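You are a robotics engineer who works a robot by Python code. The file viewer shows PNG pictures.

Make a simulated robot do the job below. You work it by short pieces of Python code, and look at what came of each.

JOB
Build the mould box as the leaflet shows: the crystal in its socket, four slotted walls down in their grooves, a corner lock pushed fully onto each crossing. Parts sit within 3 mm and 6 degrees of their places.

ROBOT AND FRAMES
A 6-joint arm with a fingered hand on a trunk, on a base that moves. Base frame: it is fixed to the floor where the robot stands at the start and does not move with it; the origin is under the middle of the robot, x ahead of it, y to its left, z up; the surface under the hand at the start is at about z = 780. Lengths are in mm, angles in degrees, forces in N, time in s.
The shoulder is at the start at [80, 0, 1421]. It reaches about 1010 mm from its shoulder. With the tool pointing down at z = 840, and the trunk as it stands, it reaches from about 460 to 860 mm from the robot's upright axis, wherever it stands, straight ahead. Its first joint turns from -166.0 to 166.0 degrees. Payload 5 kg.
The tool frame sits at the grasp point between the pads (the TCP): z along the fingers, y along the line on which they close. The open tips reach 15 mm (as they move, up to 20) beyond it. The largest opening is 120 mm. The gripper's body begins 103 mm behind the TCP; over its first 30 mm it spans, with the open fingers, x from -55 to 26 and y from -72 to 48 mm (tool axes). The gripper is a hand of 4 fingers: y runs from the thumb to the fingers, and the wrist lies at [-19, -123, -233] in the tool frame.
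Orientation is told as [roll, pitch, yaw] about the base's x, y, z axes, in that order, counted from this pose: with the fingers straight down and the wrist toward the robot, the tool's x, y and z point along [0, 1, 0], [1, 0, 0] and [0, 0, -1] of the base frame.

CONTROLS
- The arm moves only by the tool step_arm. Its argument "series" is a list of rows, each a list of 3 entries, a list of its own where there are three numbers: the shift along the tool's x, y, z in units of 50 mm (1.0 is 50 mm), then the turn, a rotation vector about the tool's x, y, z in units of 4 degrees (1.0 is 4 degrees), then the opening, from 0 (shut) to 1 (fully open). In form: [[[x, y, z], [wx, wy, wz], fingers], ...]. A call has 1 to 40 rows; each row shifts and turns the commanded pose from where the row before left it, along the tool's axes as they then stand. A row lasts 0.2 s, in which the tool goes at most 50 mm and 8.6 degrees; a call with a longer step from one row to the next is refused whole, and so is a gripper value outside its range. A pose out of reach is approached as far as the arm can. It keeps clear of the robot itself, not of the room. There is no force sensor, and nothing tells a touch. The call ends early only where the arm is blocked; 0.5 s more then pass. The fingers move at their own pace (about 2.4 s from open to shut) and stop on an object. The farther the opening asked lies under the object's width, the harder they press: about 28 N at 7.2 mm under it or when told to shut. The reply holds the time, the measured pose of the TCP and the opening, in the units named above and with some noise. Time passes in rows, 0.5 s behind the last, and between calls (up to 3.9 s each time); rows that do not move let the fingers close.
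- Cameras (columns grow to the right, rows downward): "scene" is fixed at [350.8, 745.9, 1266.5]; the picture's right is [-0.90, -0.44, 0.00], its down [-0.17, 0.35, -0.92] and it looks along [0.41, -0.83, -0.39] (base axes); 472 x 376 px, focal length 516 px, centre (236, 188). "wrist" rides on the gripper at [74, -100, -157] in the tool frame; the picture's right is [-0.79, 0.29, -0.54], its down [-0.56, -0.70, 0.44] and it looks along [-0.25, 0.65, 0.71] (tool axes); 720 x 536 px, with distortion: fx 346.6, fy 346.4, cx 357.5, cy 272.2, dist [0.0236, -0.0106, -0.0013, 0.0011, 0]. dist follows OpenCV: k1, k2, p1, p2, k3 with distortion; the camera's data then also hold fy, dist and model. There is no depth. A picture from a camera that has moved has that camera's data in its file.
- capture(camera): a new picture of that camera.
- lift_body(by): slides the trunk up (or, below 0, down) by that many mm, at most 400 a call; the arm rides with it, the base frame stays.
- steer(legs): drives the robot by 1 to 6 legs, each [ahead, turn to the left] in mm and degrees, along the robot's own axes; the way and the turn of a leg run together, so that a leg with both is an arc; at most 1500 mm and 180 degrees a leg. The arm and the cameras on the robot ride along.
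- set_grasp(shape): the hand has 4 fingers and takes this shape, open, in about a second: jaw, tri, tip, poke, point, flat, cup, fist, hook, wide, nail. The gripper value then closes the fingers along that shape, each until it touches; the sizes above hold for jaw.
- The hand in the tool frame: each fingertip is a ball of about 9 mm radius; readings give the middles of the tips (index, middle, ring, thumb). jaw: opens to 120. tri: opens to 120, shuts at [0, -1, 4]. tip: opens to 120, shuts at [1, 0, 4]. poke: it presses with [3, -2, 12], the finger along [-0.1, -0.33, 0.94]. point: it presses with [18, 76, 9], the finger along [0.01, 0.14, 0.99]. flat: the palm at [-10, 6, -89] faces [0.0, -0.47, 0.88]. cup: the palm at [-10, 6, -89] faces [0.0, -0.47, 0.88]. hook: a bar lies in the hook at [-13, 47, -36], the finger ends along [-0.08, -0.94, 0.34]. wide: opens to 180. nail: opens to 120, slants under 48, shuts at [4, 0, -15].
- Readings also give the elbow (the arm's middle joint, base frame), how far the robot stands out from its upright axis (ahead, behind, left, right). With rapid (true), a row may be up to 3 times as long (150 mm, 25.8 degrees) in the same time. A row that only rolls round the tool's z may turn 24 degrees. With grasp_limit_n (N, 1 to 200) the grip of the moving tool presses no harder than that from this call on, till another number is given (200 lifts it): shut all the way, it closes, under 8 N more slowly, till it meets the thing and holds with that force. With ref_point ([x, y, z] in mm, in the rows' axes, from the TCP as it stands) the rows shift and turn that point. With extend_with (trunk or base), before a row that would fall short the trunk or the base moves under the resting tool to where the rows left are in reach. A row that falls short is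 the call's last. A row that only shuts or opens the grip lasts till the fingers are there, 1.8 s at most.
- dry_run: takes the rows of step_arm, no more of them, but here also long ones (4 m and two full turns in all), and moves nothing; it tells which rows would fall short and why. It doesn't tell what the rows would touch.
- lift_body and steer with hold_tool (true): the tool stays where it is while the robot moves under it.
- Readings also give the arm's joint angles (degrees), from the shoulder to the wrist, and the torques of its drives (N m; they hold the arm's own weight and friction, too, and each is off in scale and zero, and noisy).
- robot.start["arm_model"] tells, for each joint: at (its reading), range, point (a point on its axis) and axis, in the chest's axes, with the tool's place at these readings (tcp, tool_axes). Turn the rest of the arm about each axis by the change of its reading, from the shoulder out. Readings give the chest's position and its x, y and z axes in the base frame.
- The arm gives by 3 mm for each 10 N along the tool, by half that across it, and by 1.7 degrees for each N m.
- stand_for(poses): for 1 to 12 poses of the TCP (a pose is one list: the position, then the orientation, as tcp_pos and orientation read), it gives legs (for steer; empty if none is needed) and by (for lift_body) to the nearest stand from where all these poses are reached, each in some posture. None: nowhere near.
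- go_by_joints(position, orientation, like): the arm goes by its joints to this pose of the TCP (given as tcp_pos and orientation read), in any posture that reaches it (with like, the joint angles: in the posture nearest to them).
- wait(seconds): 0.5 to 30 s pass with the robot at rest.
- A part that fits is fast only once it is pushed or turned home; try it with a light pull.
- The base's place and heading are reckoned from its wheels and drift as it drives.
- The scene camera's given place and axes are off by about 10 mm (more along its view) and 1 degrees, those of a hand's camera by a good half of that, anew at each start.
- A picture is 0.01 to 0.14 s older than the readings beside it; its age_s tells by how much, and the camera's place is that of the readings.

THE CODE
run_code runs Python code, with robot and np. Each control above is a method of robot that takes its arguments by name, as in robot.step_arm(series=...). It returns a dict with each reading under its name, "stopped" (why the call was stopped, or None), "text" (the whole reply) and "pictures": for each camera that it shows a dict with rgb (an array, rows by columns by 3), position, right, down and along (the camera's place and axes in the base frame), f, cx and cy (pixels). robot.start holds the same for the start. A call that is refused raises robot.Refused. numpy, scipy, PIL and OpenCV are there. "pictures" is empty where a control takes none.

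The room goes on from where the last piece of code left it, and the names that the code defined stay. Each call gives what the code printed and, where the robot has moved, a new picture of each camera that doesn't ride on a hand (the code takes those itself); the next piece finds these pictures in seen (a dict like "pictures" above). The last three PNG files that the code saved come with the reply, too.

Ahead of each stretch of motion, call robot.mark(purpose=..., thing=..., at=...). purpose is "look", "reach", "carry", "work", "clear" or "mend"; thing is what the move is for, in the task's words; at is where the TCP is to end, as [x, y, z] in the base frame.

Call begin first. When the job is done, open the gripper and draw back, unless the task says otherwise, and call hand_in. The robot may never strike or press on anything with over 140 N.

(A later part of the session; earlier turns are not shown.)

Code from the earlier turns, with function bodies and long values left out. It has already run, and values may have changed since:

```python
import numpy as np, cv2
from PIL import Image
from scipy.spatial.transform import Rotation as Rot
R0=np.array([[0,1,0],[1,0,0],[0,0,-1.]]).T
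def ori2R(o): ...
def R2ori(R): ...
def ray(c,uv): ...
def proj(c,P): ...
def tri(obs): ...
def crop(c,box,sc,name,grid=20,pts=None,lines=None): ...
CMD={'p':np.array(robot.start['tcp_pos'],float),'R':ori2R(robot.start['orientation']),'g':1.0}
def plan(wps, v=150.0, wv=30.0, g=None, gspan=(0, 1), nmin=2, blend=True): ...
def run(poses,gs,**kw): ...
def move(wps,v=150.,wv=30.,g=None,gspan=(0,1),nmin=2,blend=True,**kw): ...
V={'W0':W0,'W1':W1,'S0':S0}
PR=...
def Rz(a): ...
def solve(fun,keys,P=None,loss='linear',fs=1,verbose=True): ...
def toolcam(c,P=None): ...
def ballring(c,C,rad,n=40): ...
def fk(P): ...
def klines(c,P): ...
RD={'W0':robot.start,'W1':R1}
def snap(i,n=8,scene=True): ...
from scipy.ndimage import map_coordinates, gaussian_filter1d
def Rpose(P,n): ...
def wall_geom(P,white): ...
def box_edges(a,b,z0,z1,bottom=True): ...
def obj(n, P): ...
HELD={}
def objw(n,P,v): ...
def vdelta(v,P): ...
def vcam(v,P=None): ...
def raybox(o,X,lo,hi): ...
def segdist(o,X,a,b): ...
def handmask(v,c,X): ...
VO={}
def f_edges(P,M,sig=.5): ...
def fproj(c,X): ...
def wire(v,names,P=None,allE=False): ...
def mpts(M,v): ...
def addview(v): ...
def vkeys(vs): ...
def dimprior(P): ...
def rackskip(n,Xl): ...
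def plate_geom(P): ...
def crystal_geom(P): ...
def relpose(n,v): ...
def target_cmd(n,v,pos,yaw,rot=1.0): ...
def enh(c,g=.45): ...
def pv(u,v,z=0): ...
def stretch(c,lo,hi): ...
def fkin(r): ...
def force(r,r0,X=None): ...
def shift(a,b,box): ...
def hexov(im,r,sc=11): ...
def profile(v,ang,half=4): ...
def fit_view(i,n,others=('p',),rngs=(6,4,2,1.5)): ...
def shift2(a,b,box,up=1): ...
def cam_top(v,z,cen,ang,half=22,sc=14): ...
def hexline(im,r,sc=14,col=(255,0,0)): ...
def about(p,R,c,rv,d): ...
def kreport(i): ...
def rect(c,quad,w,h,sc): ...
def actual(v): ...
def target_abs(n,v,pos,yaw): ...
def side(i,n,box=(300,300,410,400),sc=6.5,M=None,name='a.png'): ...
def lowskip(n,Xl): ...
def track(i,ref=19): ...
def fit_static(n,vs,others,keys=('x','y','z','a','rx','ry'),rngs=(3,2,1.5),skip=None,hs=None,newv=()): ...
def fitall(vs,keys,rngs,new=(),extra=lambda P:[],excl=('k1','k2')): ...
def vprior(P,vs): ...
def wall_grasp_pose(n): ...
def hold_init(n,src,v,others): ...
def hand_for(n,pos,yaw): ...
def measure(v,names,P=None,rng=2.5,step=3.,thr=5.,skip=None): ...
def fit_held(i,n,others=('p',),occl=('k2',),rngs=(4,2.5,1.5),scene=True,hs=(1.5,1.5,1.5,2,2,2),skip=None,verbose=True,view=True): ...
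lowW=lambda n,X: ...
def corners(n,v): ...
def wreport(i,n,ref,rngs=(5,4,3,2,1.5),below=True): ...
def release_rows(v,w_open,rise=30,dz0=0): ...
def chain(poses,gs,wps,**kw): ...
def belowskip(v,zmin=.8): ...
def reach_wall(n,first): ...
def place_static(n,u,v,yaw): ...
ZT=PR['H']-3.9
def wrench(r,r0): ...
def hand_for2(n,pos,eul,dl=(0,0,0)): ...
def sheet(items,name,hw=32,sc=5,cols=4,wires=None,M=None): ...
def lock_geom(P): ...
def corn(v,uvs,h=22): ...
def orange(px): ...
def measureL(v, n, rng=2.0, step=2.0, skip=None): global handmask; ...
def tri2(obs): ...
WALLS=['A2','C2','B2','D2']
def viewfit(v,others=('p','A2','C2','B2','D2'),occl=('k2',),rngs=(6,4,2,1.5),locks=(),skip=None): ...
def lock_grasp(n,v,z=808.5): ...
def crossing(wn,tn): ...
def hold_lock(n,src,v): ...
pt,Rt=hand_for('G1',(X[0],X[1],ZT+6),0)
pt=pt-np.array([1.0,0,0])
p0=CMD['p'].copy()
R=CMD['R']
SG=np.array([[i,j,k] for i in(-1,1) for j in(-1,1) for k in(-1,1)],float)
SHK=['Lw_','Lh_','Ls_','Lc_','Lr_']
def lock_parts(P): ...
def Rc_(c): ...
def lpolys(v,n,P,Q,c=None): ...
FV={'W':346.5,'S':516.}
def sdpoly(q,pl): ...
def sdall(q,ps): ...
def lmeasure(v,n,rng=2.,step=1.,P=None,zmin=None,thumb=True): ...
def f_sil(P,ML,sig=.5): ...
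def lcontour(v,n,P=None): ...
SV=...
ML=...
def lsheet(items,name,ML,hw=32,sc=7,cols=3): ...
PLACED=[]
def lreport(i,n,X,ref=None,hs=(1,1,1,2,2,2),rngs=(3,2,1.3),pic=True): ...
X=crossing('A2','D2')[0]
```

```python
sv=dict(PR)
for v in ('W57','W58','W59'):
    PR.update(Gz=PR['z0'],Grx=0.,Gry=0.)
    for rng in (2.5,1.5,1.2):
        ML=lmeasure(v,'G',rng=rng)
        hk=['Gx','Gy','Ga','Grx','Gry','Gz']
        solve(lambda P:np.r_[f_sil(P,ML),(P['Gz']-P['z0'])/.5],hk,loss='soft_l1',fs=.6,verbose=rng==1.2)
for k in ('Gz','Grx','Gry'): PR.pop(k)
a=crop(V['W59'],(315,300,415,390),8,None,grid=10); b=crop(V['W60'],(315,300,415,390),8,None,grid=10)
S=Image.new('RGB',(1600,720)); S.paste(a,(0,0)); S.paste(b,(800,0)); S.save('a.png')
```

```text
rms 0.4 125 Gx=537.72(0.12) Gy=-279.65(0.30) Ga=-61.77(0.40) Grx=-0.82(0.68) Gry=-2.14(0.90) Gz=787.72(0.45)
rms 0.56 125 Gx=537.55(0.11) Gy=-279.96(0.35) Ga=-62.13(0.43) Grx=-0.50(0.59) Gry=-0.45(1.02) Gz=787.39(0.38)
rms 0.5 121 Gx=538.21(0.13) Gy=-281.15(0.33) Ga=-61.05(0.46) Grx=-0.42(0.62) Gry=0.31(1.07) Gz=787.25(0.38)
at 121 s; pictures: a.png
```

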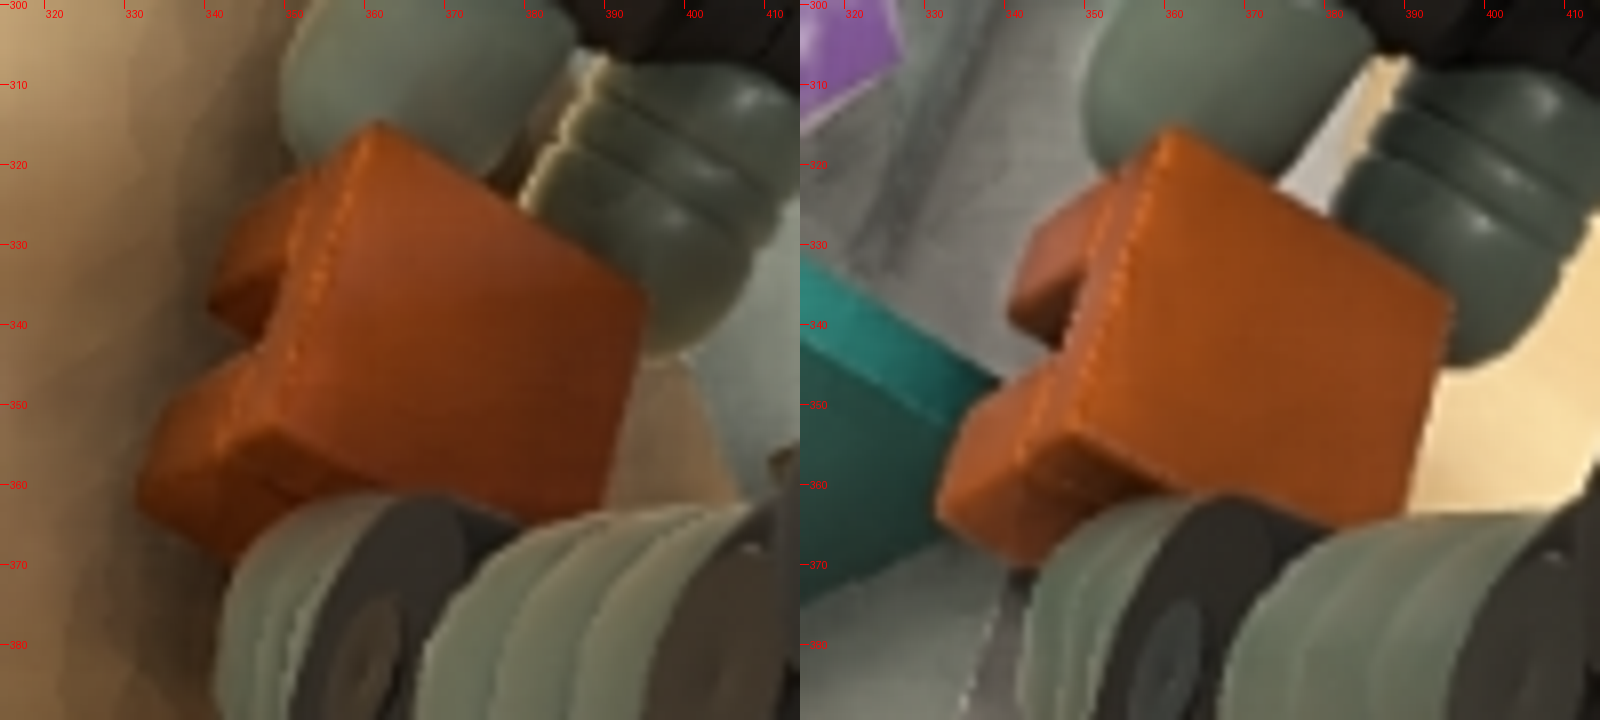

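```python
def lock_cmd(n,v,X,dz,duv=(0,0),rot=0.8):
    return target_cmd(n,v,(X[0]+duv[0],X[1]+duv[1],X[2]+dz),0,rot=rot)
pt,Rt=lock_cmd('G1','W60',X,1.6); print(pt-CMD['p'],R2ori(Rt))
robot.mark(purpose='carry',thing='corner lock onto the near right crossing',at=[float(x) for x in pt])
move([(pt,Rt)],v=15,wv=6)
snap(61); d,e=lreport(61,'G1',X,'W60')
```

```text
[ 0.22 -1.07 -5.31] [  1.99   0.15 -18.73]
t 122.2 tcp [541.0, -163.1, 878.2] ori [1.9, 0.2, -18.7] w 23.0 stopped None
  cmd [ 541.5  -162.49  877.81] [  1.99   0.15 -18.73] tips [[10.6, 18.6, 5.7], [-11.8, 20.1, 3.9], [-33.2, -4.9, -77.8], [0.6, -20.2, 3.1]]
  q [24.0, 0.3, 0.0, 112.7, 4.9, -76.5, -4.2] tau [-0.85, 12.68, -2.46, 9.4, 0.22, 1.68, -0.17]
mount [  74.25  -98.12 -158.38]
rms 0.7 557 W61_0=-0.78(0.06) W61_1=-0.31(0.05) W61_2=0.00(0.10) W61_3=-0.13(0.04) W61_4=0.02(0.04) W61_5=-0.05(0.02)
rms 0.67 704 G1x=-0.03(0.25) G1y=-0.42(0.16) G1z=-19.83(0.27) G1a=0.46(0.49) G1rx=-2.59(0.66) G1ry=0.14(0.82) W61_0=-0.77(0.06) W61_1=-0.32(0.06) W61_2=0.02(0.11) W61_3=-0.14(0.04) W61_4=0.03(0.04) W61_5=-0.04(0.03)
W61p 181 0.18 | W61A2 57 0.29 | W61C2 118 0.27 | W61B2 93 0.19 | W61D2 101 0.10 || W61G1 113 0.10 | S61G1 29 0.12
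lock - crossing [-0.16 -0.82  1.27] tilt/yaw [-0.58  0.21 -0.03]  hand-cmd (plate) [0.56 0.54 0.57]
force [-0.16  0.21  0.33]
at 122 s; pictures: scene, c.png
```

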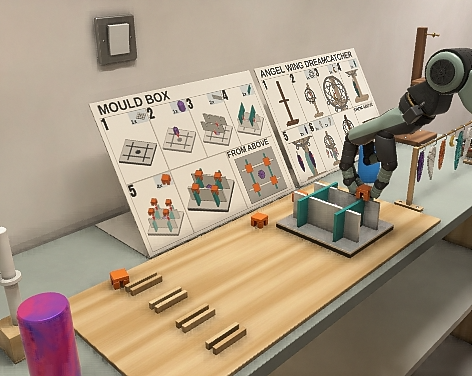

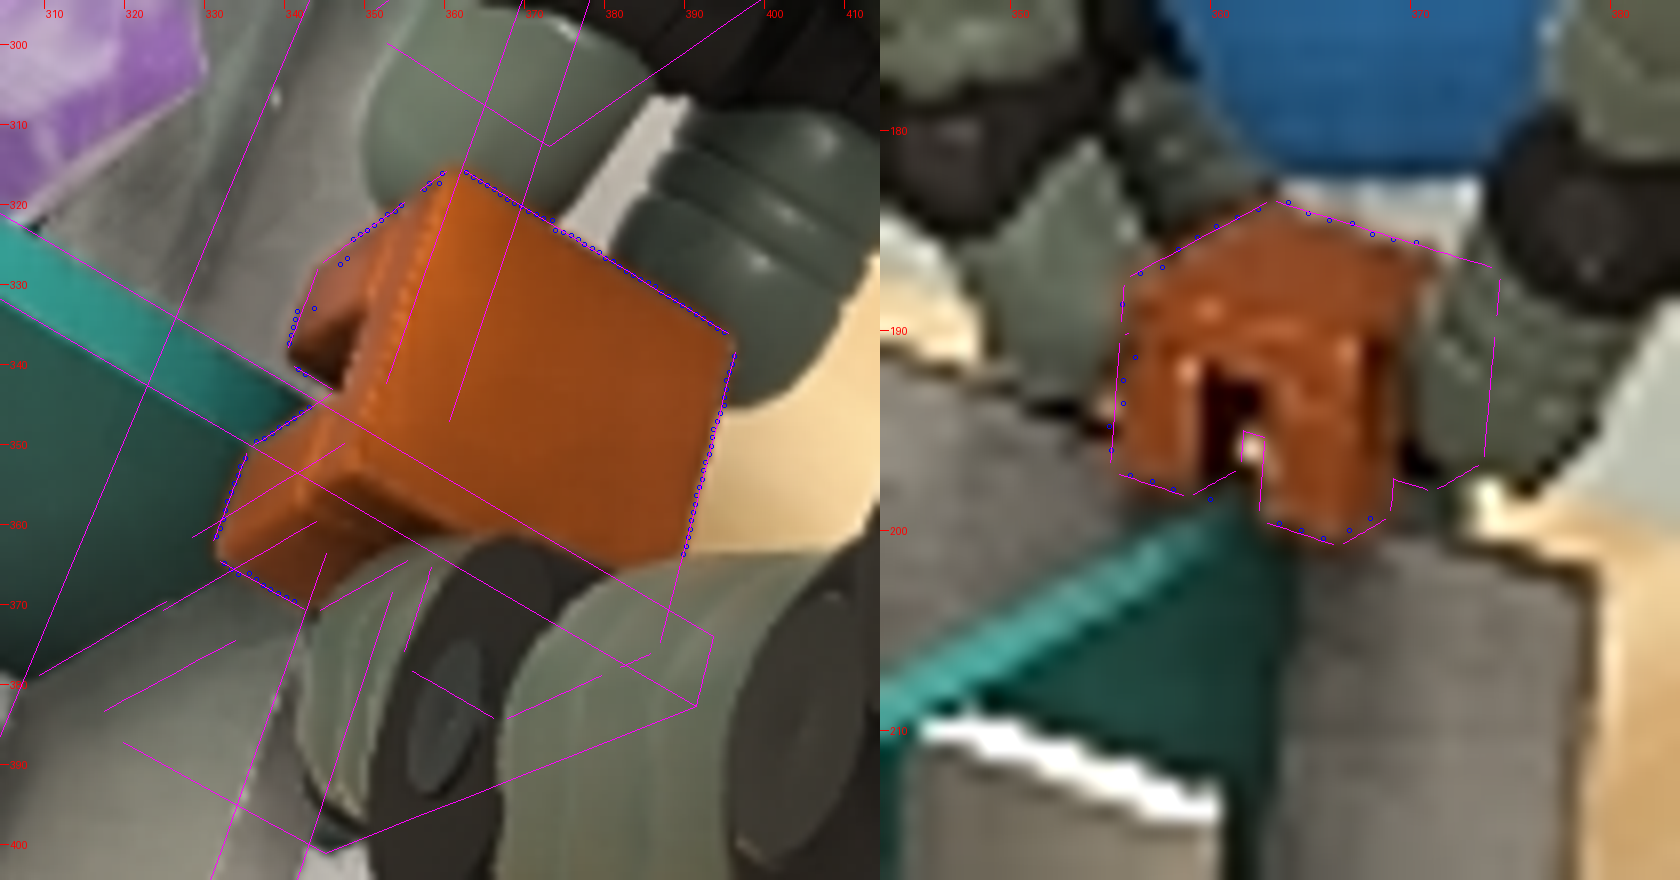

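```python
sk=lambda m,Xl:(Xl[:,2]<4.5) if m[0] in 'ABCD' else np.zeros(len(Xl),bool)
def refit_walls(ws,ss=()):
    hk=[n+k for n in WALLS for k in ('x','y','a','ry')]; h0=np.array([PR[k] for k in hk]); hs=np.array([.4,.4,.3,.5]*4)
    for rng in (1.8,1.4):
        M=[m for w in list(ws)+list(ss) for m in measure(w,['p']+WALLS,rng=rng,step=3,skip=sk)]
        solve(lambda P:np.r_[f_edges(P,M,.5),vprior(P,list(ws)),(np.array([P[k] for k in hk])-h0)/hs],hk+vkeys(list(ws)),loss='soft_l1',fs=.6,verbose=False)
    print(' | '.join(f"{m[0]}{m[1]} {len(m[2])} {np.median(abs(f_edges(PR,[m],1))):.2f}" for m in M))
    for n in WALLS: print(n,*relpose(n,ws[0]))
    for k in (('A2','D2'),('A2','B2'),('C2','B2'),('C2','D2')): print(k,crossing(*k)[0])
    return M
M=refit_walls(['W57','W59','W60','W61'],['S57'])
X=crossing('A2','D2')[0]
d,e=lreport(61,'G1',X,'W60',pic=False)
crop(V['W61'],(170,170,430,470),4.5,'a.png',lines=wire('W61',WALLS),pts=mpts(M,'W61'))
```

```text
W57p 249 0.12 | W57A2 206 0.14 | W57B2 149 0.09 | W57D2 360 0.44 | W59p 195 0.15 | W59A2 252 0.12 | W59B2 209 0.12 | W59D2 19 0.16 | W60p 186 0.09 | W60A2 58 0.21 | W60C2 127 0.10 | W60B2 93 0.04 | W60D2 101 0.16 | W61p 187 0.08 | W61A2 50 0.17 | W61C2 118 0.23 | W61B2 93 0.04 | W61D2 101 0.17 | S57p 25 0.06 | S57A2 36 0.11 | S57C2 41 0.13 | S57B2 26 0.13 | S57D2 28 0.20
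A2 [  0.48 -33.03  -3.89] [ 0.   -0.02 90.14]
C2 [ 0.02 32.87 -3.8 ] [ 0.08  0.07 90.16]
B2 [41.69  0.06 -4.06] [0.24 0.49 0.25]
D2 [-41.8   -0.8   -4.02] [-0.44  0.05  0.18]
('A2', 'D2') [-41.64 -33.15  55.99]
('A2', 'B2') [ 42.34 -32.94  55.86]
('C2', 'B2') [42.06 33.06 55.89]
('C2', 'D2') [-41.86  32.83  56.01]
rms 0.51 559 W61_0=-0.55(0.05) W61_1=-0.58(0.05) W61_2=0.13(0.09) W61_3=-0.06(0.04) W61_4=0.05(0.04) W61_5=0.05(0.02)
rms 0.51 708 G1x=0.00(0.24) G1y=-0.46(0.16) G1z=-19.93(0.26) G1a=0.44(0.48) G1rx=-2.60(0.65) G1ry=0.28(0.81) W61_0=-0.54(0.06) W61_1=-0.58(0.05) W61_2=0.13(0.09) W61_3=-0.06(0.04) W61_4=0.05(0.04) W61_5=0.06(0.03)
W61p 191 0.09 | W61A2 50 0.16 | W61C2 118 0.22 | W61B2 93 0.04 | W61D2 102 0.17 || W61G1 113 0.09 | S61G1 29 0.08
lock - crossing [-0.27 -0.68  1.28] tilt/yaw [-0.52  0.39  0.05]  hand-cmd (plate) [0.87 0.36 0.69]
force [-0.16  0.21  0.33]
at 122 s; pictures: a.png
```

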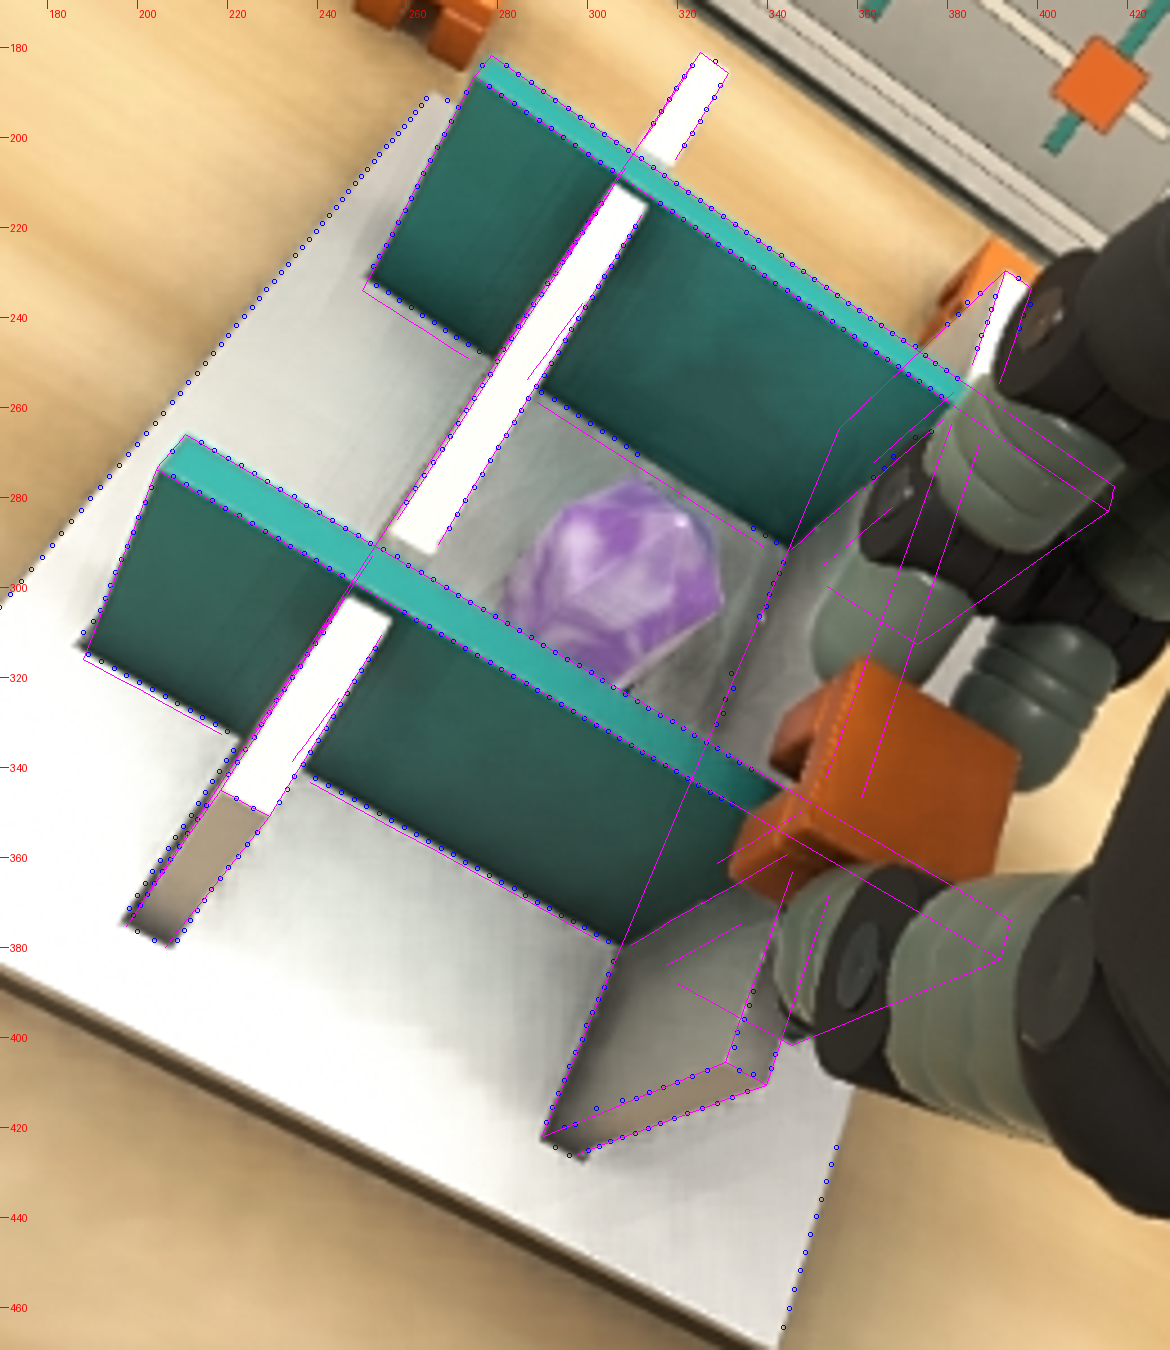

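```python
p0=CMD['p'].copy(); R=CMD['R']; q=p0+pv(0.25,0.75,0)
robot.mark(purpose='carry',thing='corner lock onto the near right crossing',at=[float(x) for x in q+[0,0,-5]])
r=run([(q+[0,0,z],R) for z in (-.2,-1.5,-3,-4.5)],[0]*4)
snap(62); d,e=lreport(62,'G1',X,'W61')
```

```text
t 123.5 tcp [541.1, -162.3, 873.4] ori [1.9, 0.2, -18.7] w 23.0 stopped None
  cmd [ 541.97 -161.86  873.31] [  1.99   0.15 -18.73] tips [[10.6, 18.6, 5.7], [-11.8, 20.1, 3.9], [-33.2, -4.9, -77.8], [0.6, -20.2, 3.1]]
  q [23.9, 0.2, 0.0, 112.0, 4.8, -75.6, -4.1] tau [-1.12, 12.58, -1.93, 9.41, 0.28, 1.64, -0.17]
mount [  72.41  -98.14 -157.04]
rms 0.6 568 W62_0=0.59(0.05) W62_1=0.94(0.04) W62_2=1.19(0.09) W62_3=-0.07(0.04) W62_4=-0.13(0.04) W62_5=-0.03(0.02)
rms 0.59 713 G1x=-0.03(0.29) G1y=-0.40(0.18) G1z=-19.86(0.29) G1a=0.61(0.50) G1rx=-2.47(0.66) G1ry=0.21(0.96) W62_0=0.59(0.06) W62_1=0.95(0.05) W62_2=1.22(0.10) W62_3=-0.08(0.04) W62_4=-0.12(0.04) W62_5=-0.03(0.03)
W62p 196 0.12 | W62A2 48 0.28 | W62C2 119 0.20 | W62B2 95 0.06 | W62D2 104 0.16 || W62G1 112 0.11 | S62G1 27 0.18
lock - crossing [ 0.24  0.09 -3.68] tilt/yaw [-0.43  0.15  0.2 ]  hand-cmd (plate) [1.11 0.34 0.16]
force [ 0.15 -0.3  -0.03]
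at 123 s; pictures: scene, c.png
```

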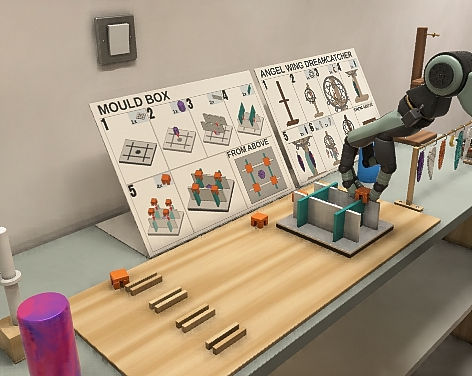

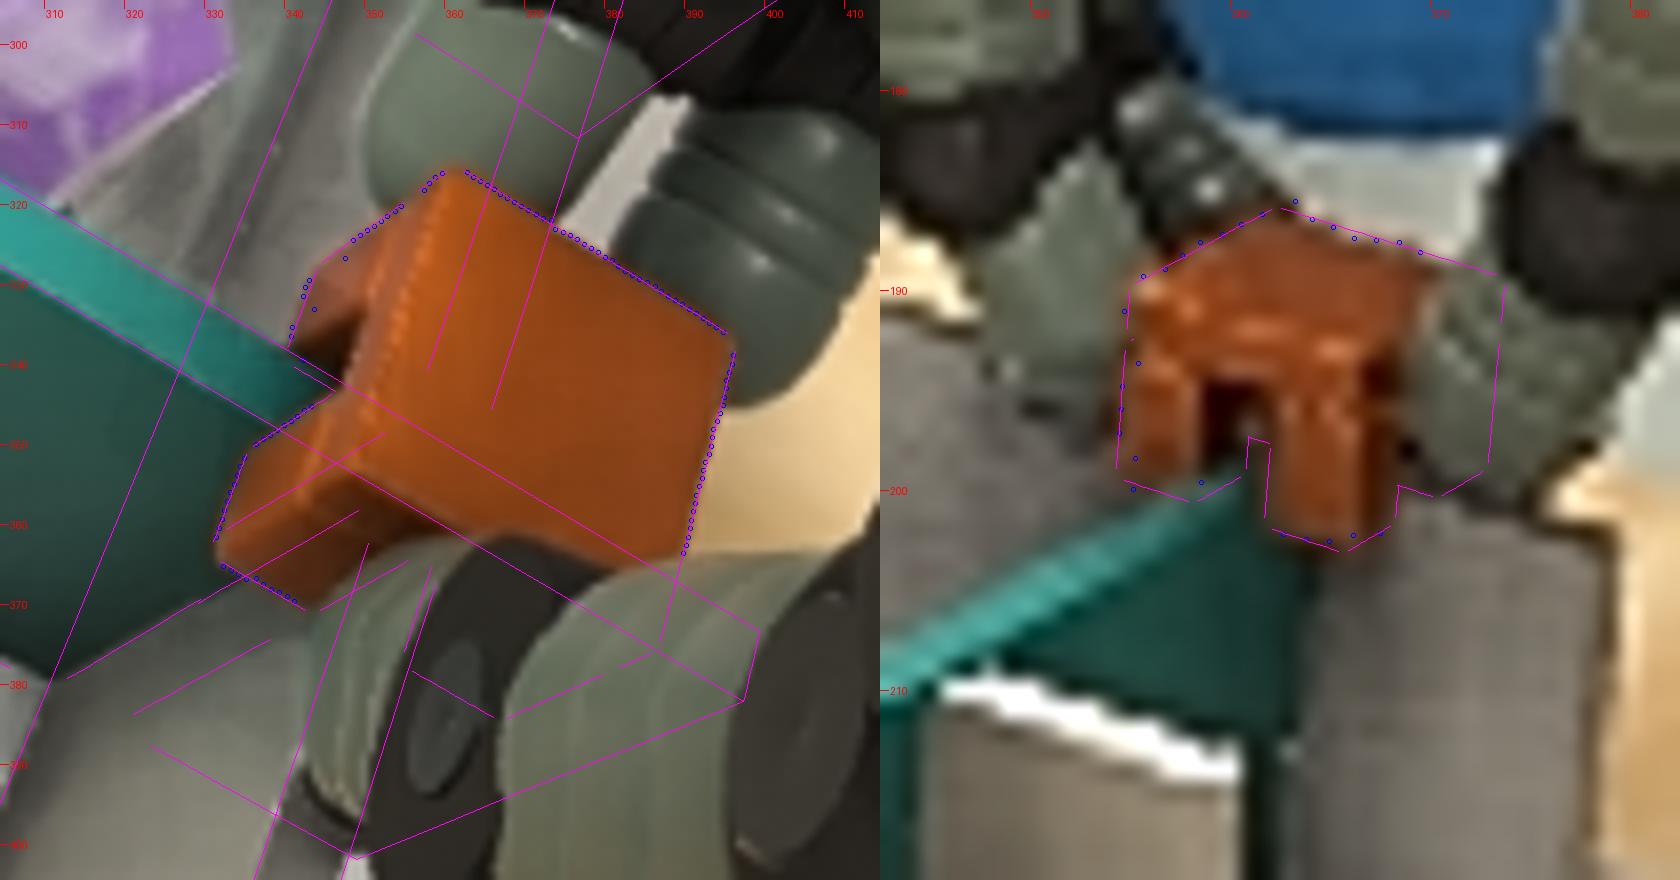

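```python
def hand_caps(w):
    # rough capsules of the tri hand in the tool frame at opening w
    yf=w/2+8.5; yt=-(w/2+10); C=[]
    for x in (11.2,-11.2):
        T=np.array([x,yf,5.]); k0=np.array([x,yf+11,-12.]); k1=np.array([x,max(yf+14,36),-38.]); k2=np.array([x,max(yf*.5+28,42),-75.])
        C+=[(T,k0,9.8),(k0,k1,11),(k1,k2,13)]
    T=np.array([0,yt,3.]); k0=T+[0,-15,-11]; k1=np.array([-2,yt*.5-36,-40.]); k2=np.array([-10,-45,-105.])
    C+=[(T,k0,10.5),(k0,k1,12),(k1,k2,19),(np.array([-33,-8,-66.]),np.array([-33,25,-60.]),12)]
    return C
def clearance(poses,gs,names,extra=()):
    out=[]
    for (p,R),g in zip(poses,gs):
        best=(1e9,None)
        for n in names:
            _,Bs,Rb,tb=obj(n,PR)
            for a,b,rad in hand_caps(g*120):
                Y=((a+(b-a)*np.linspace(0,1,8)[:,None])@R.T+p-tb)@Rb
                for lo,hi in Bs:
                    d=np.linalg.norm(np.maximum(np.maximum(np.array(lo)-Y,Y-np.array(hi)),0),axis=1).min()-rad
                    if d<best[0]: best=(round(d,1),n)
        out.append(best)
    return out
def place_lock(n,X,dz):
    q=np.array([PR['px'],PR['py'],PR['z0']+PR['ph']])+pv(X[0],X[1],X[2]+dz)
    PR.update({n+'x':q[0],n+'y':q[1],n+'z':q[2],n+'a':PR['pa'],n+'rx':0.,n+'ry':0.})
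place_lock('G2',X,-7)
F0=np.array([PR['Fx'],PR['Fy'],808.]); RF=ori2R([0,0,PR['Fa']])
print(clearance([(F0+[0,0,z],RF) for z in (60,45,30,15,0)],[40/120]*3+[36/120,34/120],WALLS+['p']))
c=toolcam(V['W57']); L=[]
for a,b,rad in hand_caps(41): L+=[ballring(c,a,rad),ballring(c,b,rad)]
crop(V['W57'],(300,180,620,480),3,'a.png',lines=L)
cs=vcam('S60',PR); pa_,Ra_=actual('W60'); L=[]
for a,b,rad in hand_caps(23):
    for q in (a,b): L.append(ballring(cs,pa_+Ra_@q,rad))
crop(V['S60'],(320,110,420,210),9,'b.png',lines=L)
```

```text
[(np.float64(15.7), 'A2'), (np.float64(8.7), 'A2'), (np.float64(7.9), 'A2'), (np.float64(1.8), 'A2'), (np.float64(1.1), 'A2')]
at 123 s; pictures: a.png, b.png
```

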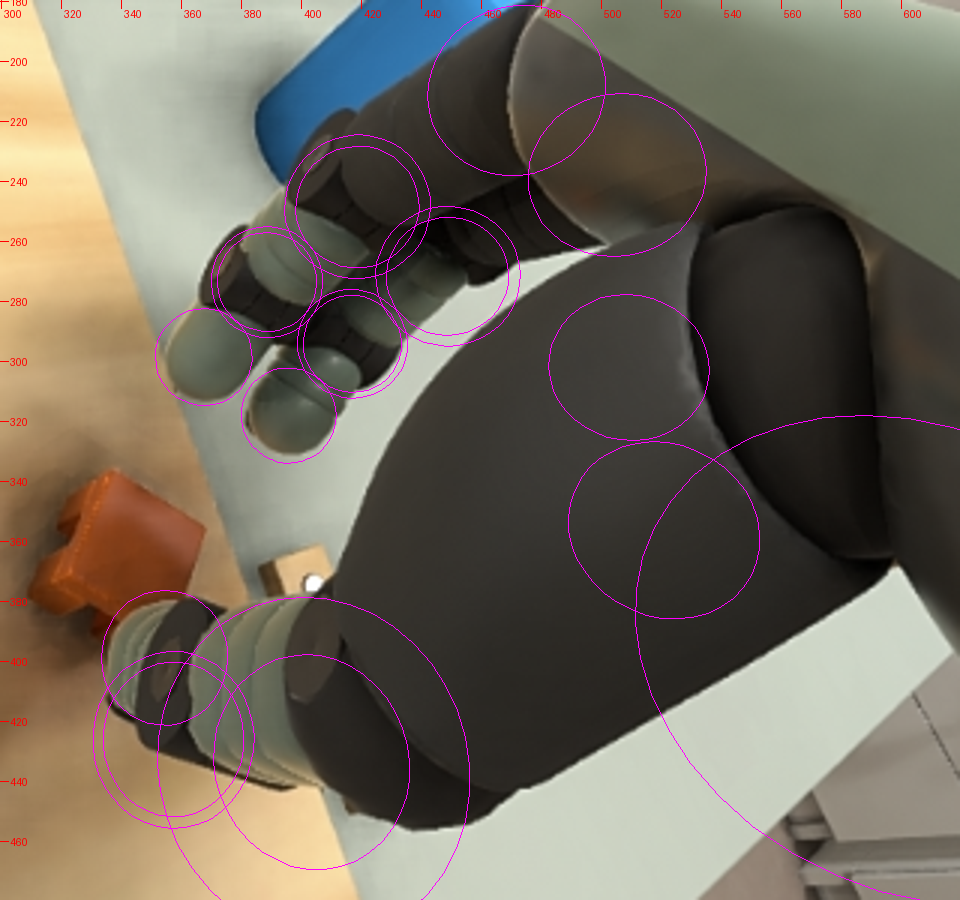

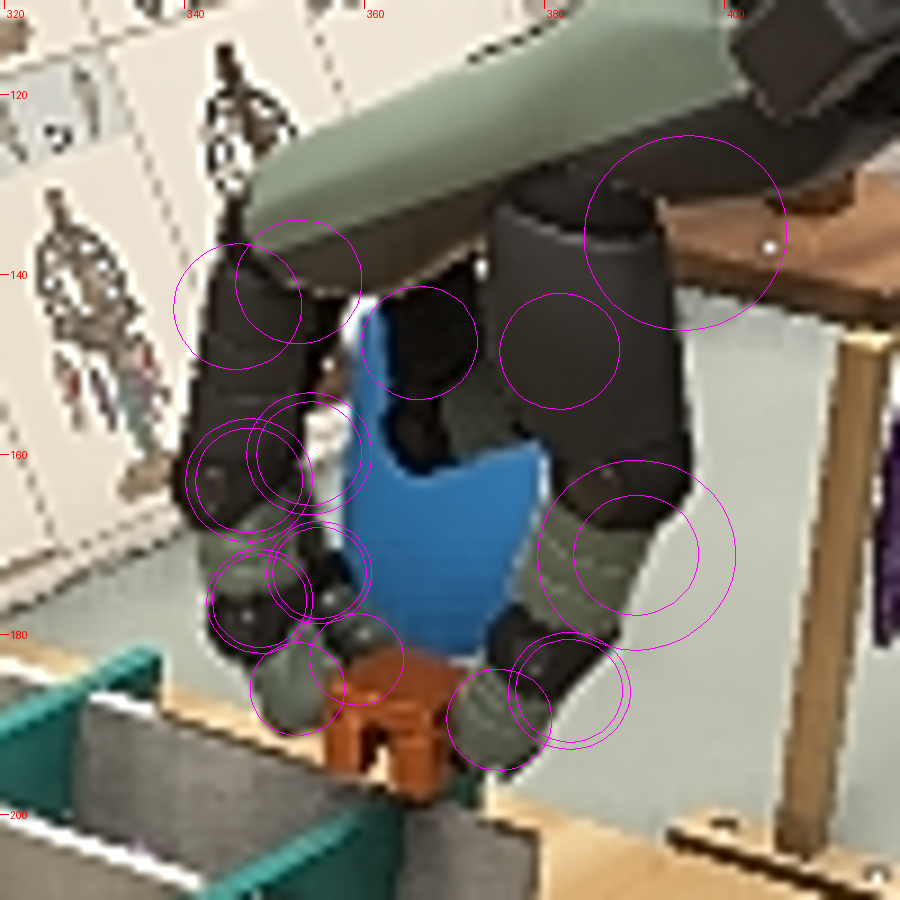

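```python
cw=vcam('W60',PR); cs=vcam('S60',PR); pa_,Ra_=actual('W60')
for nm,a,b in (('thumb IP',(360,384),(377.7,181.5)),('thumb MCP',(404.5,385),(387,162)),('index DIP',(369,279),(346.5,177)),('index PIP',(400.5,241),(343,162))):
    P,e=tri([(cw,a),(cs,b)]); print(nm,Ra_.T@(P-pa_),e)
def hand_caps(w):
    yf=w/2+8.5; yt=-(w/2+10); C=[]
    for x in (11.2,-11.2):
        T=np.array([x,yf,5.]); k0=np.array([x,yf+11,-12.]); k1=np.array([x,yf*.6+28,-42.]); k2=np.array([x,38,-85.])
        C+=[(T,k0,9.8),(k0,k1,11),(k1,k2,12)]
    T=np.array([0,yt,3.]); k0=T+[0,-11,-15]; k1=np.array([0,yt*.6-32,-54.]); k2=np.array([-3,yt*.3-33,-75.]); k3=np.array([-6,-34,-105.])
    C+=[(T,k0,10.5),(k0,k1,11.5),(k1,k2,13),(k2,k3,19),(np.array([-33,-8,-66.]),np.array([-33,25,-60.]),12)]
    return C
print(clearance([(F0+[0,0,z],RF) for z in (60,45,30,15,0)],[40/120]*3+[36/120,34/120],WALLS+['p']))
c=toolcam(V['W57']); L=[]
for a,b,rad in hand_caps(41): L+=[ballring(c,a,rad),ballring(c,b,rad)]
crop(V['W57'],(300,180,620,480),3,'a.png',lines=L)
L=[]
for a,b,rad in hand_caps(23):
    for q in (a,b): L.append(ballring(cs,pa_+Ra_@q,rad))
crop(V['S60'],(320,110,420,210),9,'b.png',lines=L)
```

```text
thumb IP [ 10.77 -32.42 -19.15] [np.float64(2.3453515623961683), np.float64(0.5587888988309301)]
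thumb MCP [ 17.76 -48.59 -63.72] [np.float64(1.8132158623333954), np.float64(0.3193519231901117)]
index DIP [ 22.31  26.86 -14.16] [np.float64(1.989965716224766), np.float64(0.5932689974356546)]
index PIP [ 24.54  35.66 -42.33] [np.float64(2.5838842582131663), np.float64(0.7014936555466075)]
[(np.float64(20.3), 'A2'), (np.float64(12.6), 'A2'), (np.float64(10.2), 'A2'), (np.float64(9.1), 'A2'), (np.float64(5.6), 'p')]
at 123 s; pictures: a.png, b.png
```

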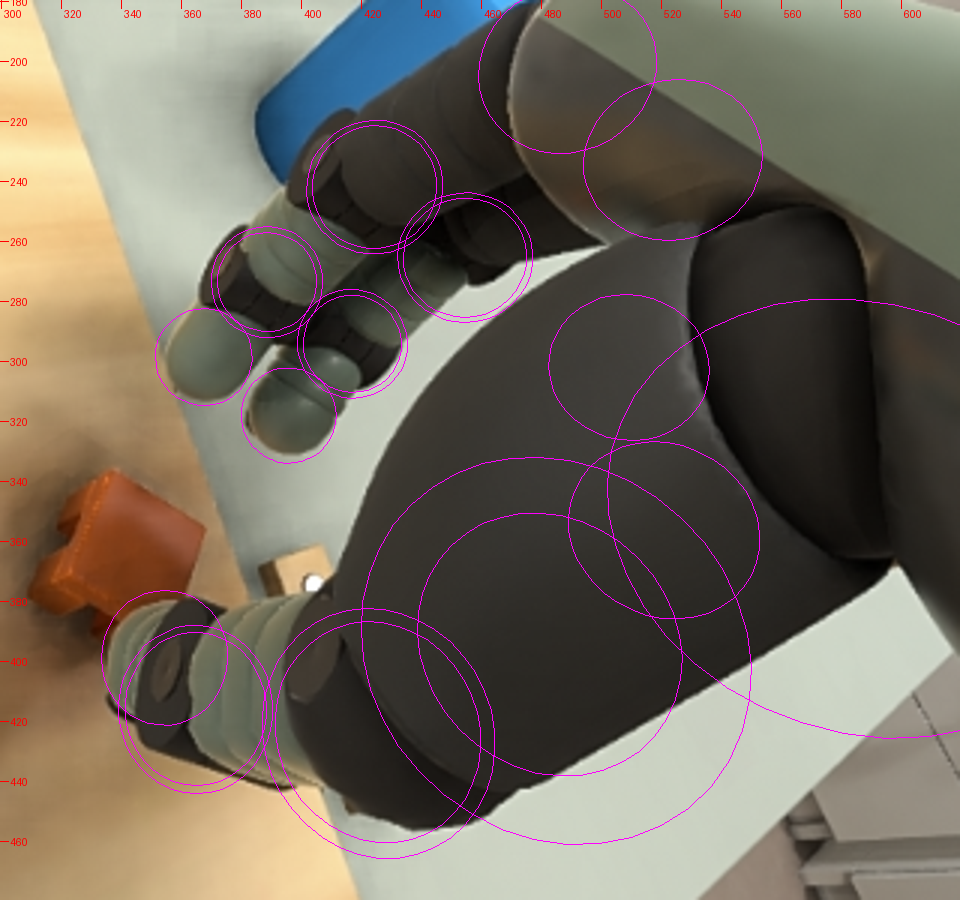

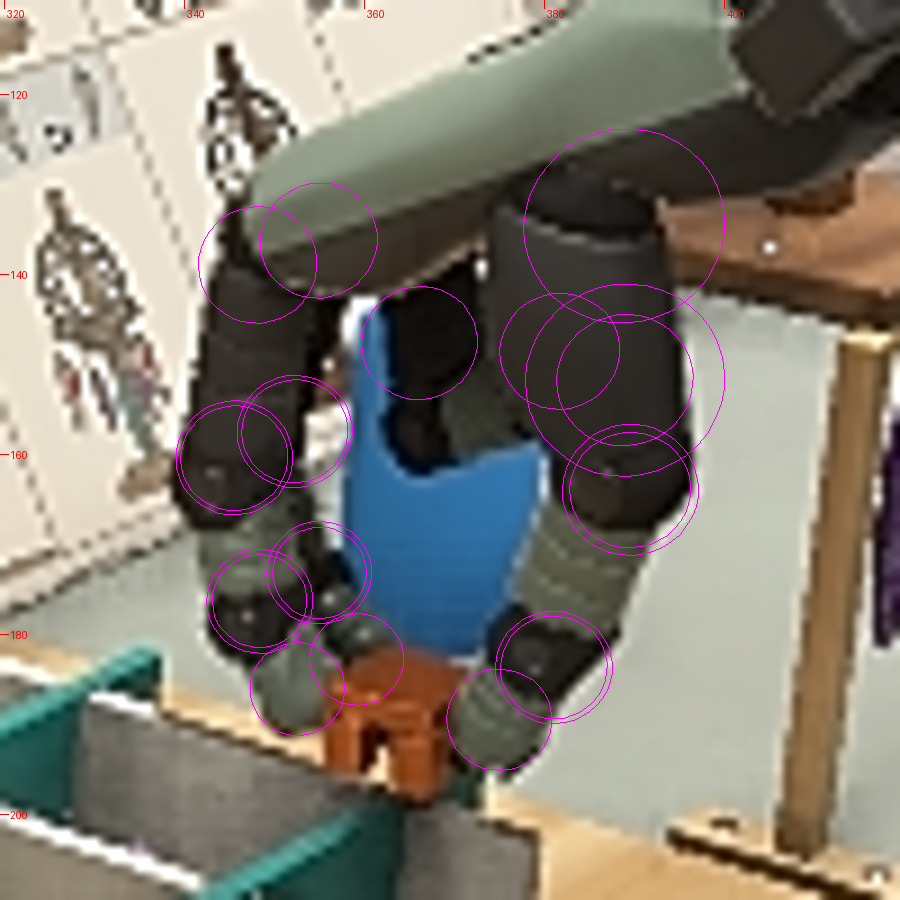

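```python
p0=CMD['p'].copy(); R=CMD['R']
robot.mark(purpose='carry',thing='corner lock onto the near right crossing',at=[float(x) for x in p0+[0,0,-3.4]])
r=run([(p0+[0,0,z],R) for z in (-1.7,-3.4)],[0]*2); print('force',force(r,RD['W61'])[0])
robot.mark(purpose='clear',thing='corner lock on the near right crossing',at=[float(x) for x in p0+[0,0,26]])
g=36/120
r=run([(p0+[0,0,z],R) for z in (-3.4,-3,0,12,26)],[29/120,g,g,g,g])
snap(63)
PLACED=['G2']
def lstatic(n,i,X,rngs=(4,2.5,1.5),zs=None,pic=True,view=True):
    w,s_=f'W{i}',f'S{i}'
    if view: viewfit(w,locks=PLACED,skip=sk)
    hk=[n+k for k in ['x','y','z','a','rx','ry']]; best=None
    for dz in (zs if zs is not None else [None]):
        if dz is not None: place_lock(n,X,dz)
        h0=np.array([PR[k] for k in hk]); hs=np.array([.3,.3,4,1.5,1.5,1.5])
        for j,rng in enumerate(rngs):
            ML=lmeasure(w,n,rng=rng)+(lmeasure(s_,n,rng=1.3) if j else [])
            if not ML: break
            solve(lambda P:np.r_[f_sil(P,ML,.5),(np.array([P[k] for k in hk])-h0)/hs],hk,loss='soft_l1',fs=.6,verbose=False)
        sc=(abs(f_sil(PR,ML,1))<.4).sum() if ML else 0
        if best is None or sc>best[0]: best=(sc,{k:PR[k] for k in hk},ML)
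    PR.update(best[1]); ML=best[2]; t,e=relpose(n,w)
    print(n,'lock - crossing',t-X,'tilt/yaw',e,' | '.join(f"{m[0]} {len(m[3])} {np.median(abs(f_sil(PR,[m],1))):.2f}" for m in ML))
    if pic: lsheet([(w,n),(s_,n)],'c.png',ML,hw=44,sc=9,cols=2)
    return t-X,e
d,e=lstatic('G2',63,X,zs=(-7,-10,-14))
```

```text
t 124.1 tcp [542.9, -162.8, 873.9] ori [2.1, 0.0, -18.8] w 21.7 stopped None
  cmd [ 541.97 -161.86  869.91] [  1.99   0.15 -18.73] tips [[10.6, 18.6, 5.7], [-10.7, 20.0, 4.9], [-33.2, -4.9, -77.8], [0.6, -20.2, 3.1]]
  q [23.8, 0.2, 0.0, 111.9, 4.8, -75.5, -4.0] tau [-1.47, 9.82, -1.92, 7.46, 0.05, 0.74, -0.21]
force [ 1.83 -0.42  3.75]
t 126.5 tcp [541.0, -163.1, 899.8] ori [2.0, 0.0, -18.8] w 35.0 stopped None
  cmd [ 541.97 -161.86  899.31] [  1.99   0.15 -18.73] tips [[11.0, 27.4, 5.5], [-12.0, 27.1, 4.3], [-33.3, -8.8, -66.5], [-0.4, -27.7, 3.9]]
  q [23.8, 1.2, 0.0, 115.6, 4.7, -80.1, -3.6] tau [-1.02, 13.29, -1.96, 8.84, 0.33, 1.45, -0.13]
mount [  74.5  -99.2 -158.9]
rms 0.6 573 W63_0=0.81(0.07) W63_1=0.60(0.06) W63_2=-0.78(0.10) W63_3=0.03(0.04) W63_4=-0.11(0.04) W63_5=0.07(0.03)
G2 lock - crossing [  0.21   0.14 -13.92] tilt/yaw [-0.56 -0.03 -0.39] W63 100 0.11 | S63 28 0.15
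at 127 s; pictures: scene, c.png
```

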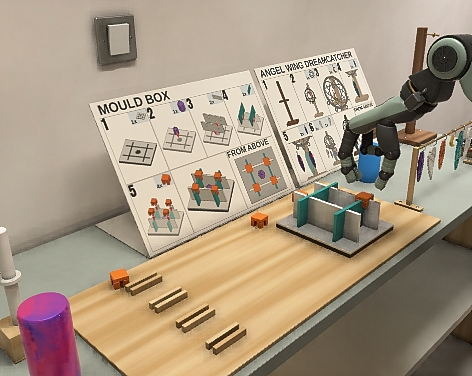

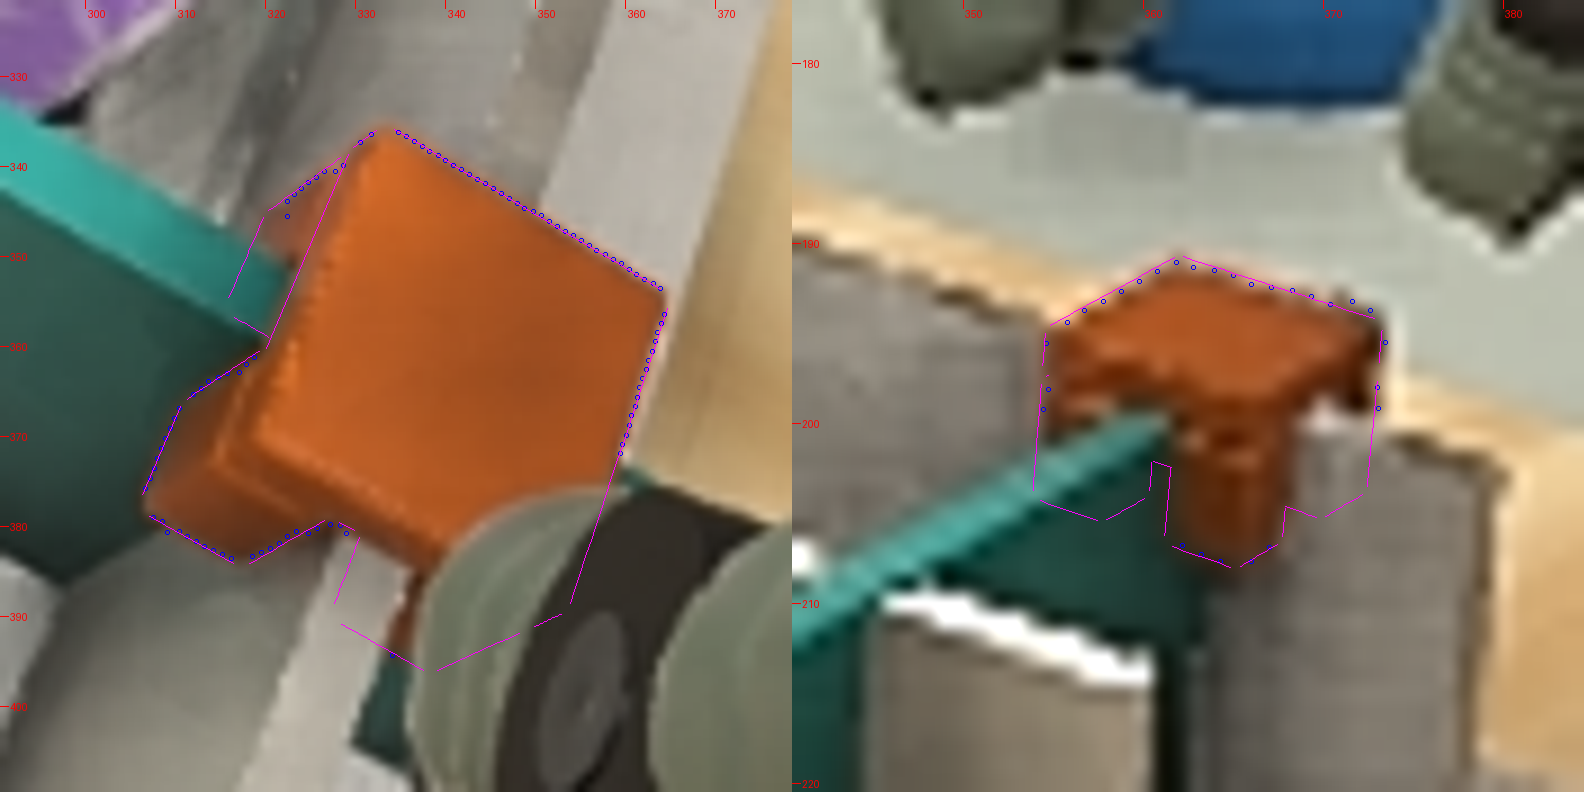

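```python
F0=np.array([PR['Fx'],PR['Fy'],808.5]); RF=ori2R([0,0,PR['Fa']]); off=pv(-0.8,-0.4,-0.3)+RF@[-.1,1.1,0]*1.0
Fp=F0+off
poses,gs=plan([(CMD['p']+pv(70,-9,2),[1,0,-19.5]),(Fp+pv(-14,1,76),RF),(Fp+[0,0,50],RF),(Fp+[0,0,26],RF)],v=150,wv=35,g=38/120)
print([c for c in clearance(poses,gs,WALLS+['G2'])])
robot.mark(purpose='reach',thing='corner lock behind the plate, right',at=[float(x) for x in Fp])
run(poses,gs); snap(64)
def lock_locate(n,i,others=('p','A2','C2','B2','D2'),occl=('k2',),rngs=(3,2,1.3)):
    w=f'W{i}'; viewfit(w,others=others,occl=occl,locks=PLACED+[n],skip=sk)
    for rng in rngs:
        ML=lmeasure(w,n,rng=rng); h0=np.array([PR[n+k] for k in 'xya'])
        solve(lambda P:np.r_[f_sil(P,ML,.5),(np.array([P[n+k] for k in 'xya'])-h0)/2],[n+k for k in 'xya'],loss='soft_l1',fs=.6,verbose=rng==rngs[-1])
    pa_,Ra_=actual(w); print('actual',pa_,R2ori(Ra_),'hand-cmd',pa_-CMD['p'],'lock in tool',Ra_.T@(np.array([PR[n+'x'],PR[n+'y'],PR['z0']])-pa_))
    crop(V[w],(200,220,460,480),4.5,'a.png',lines=lcontour(w,n)+wire(w,[o for o in others if o!='p']),pts=[p for m in ML for p in m[4]])
lock_locate('F',64)
```

```text
[(np.float64(23.2), 'G2'), (np.float64(23.9), 'G2'), (np.float64(29.6), 'A2'), (np.float64(28.5), 'A2'), (np.float64(26.3), 'B2'), (np.float64(22.8), 'A2'), (np.float64(21.2), 'A2'), (np.float64(12.8), 'A2'), (np.float64(10.8), 'A2')]
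t 128.7 tcp [699.6, -238.7, 835.3] ori [-0.2, 0.0, -21.1] w 36.9 stopped None
  cmd [ 699.72 -237.21  834.2 ] [  0.     0.   -20.92] tips [[11.0, 27.7, 5.4], [-10.8, 27.6, 5.5], [-33.3, -8.8, -66.5], [-0.2, -29.8, 3.8]]
  q [23.0, 23.8, 0.0, 73.2, 1.2, -60.0, -2.3] tau [-1.44, 22.24, -1.86, 9.74, 0.06, 1.67, -0.05]
mount [  73.55  -98.26 -156.26]
rms 0.93 511 W64_0=-0.09(0.03) W64_1=0.47(0.02) W64_2=-0.24(0.06) W64_3=-0.09(0.03) W64_4=0.55(0.03) W64_5=0.03(0.02)
rms 0.57 133 Fx=699.27(0.06) Fy=-236.01(0.06) Fa=-20.87(0.29)
actual [ 701.26 -238.05  833.34] [ -0.42   0.35 -20.9 ] hand-cmd [ 1.54 -0.84 -0.86] lock in tool [ 1.53 -2.3  45.46]
at 129 s; pictures: scene, a.png
```

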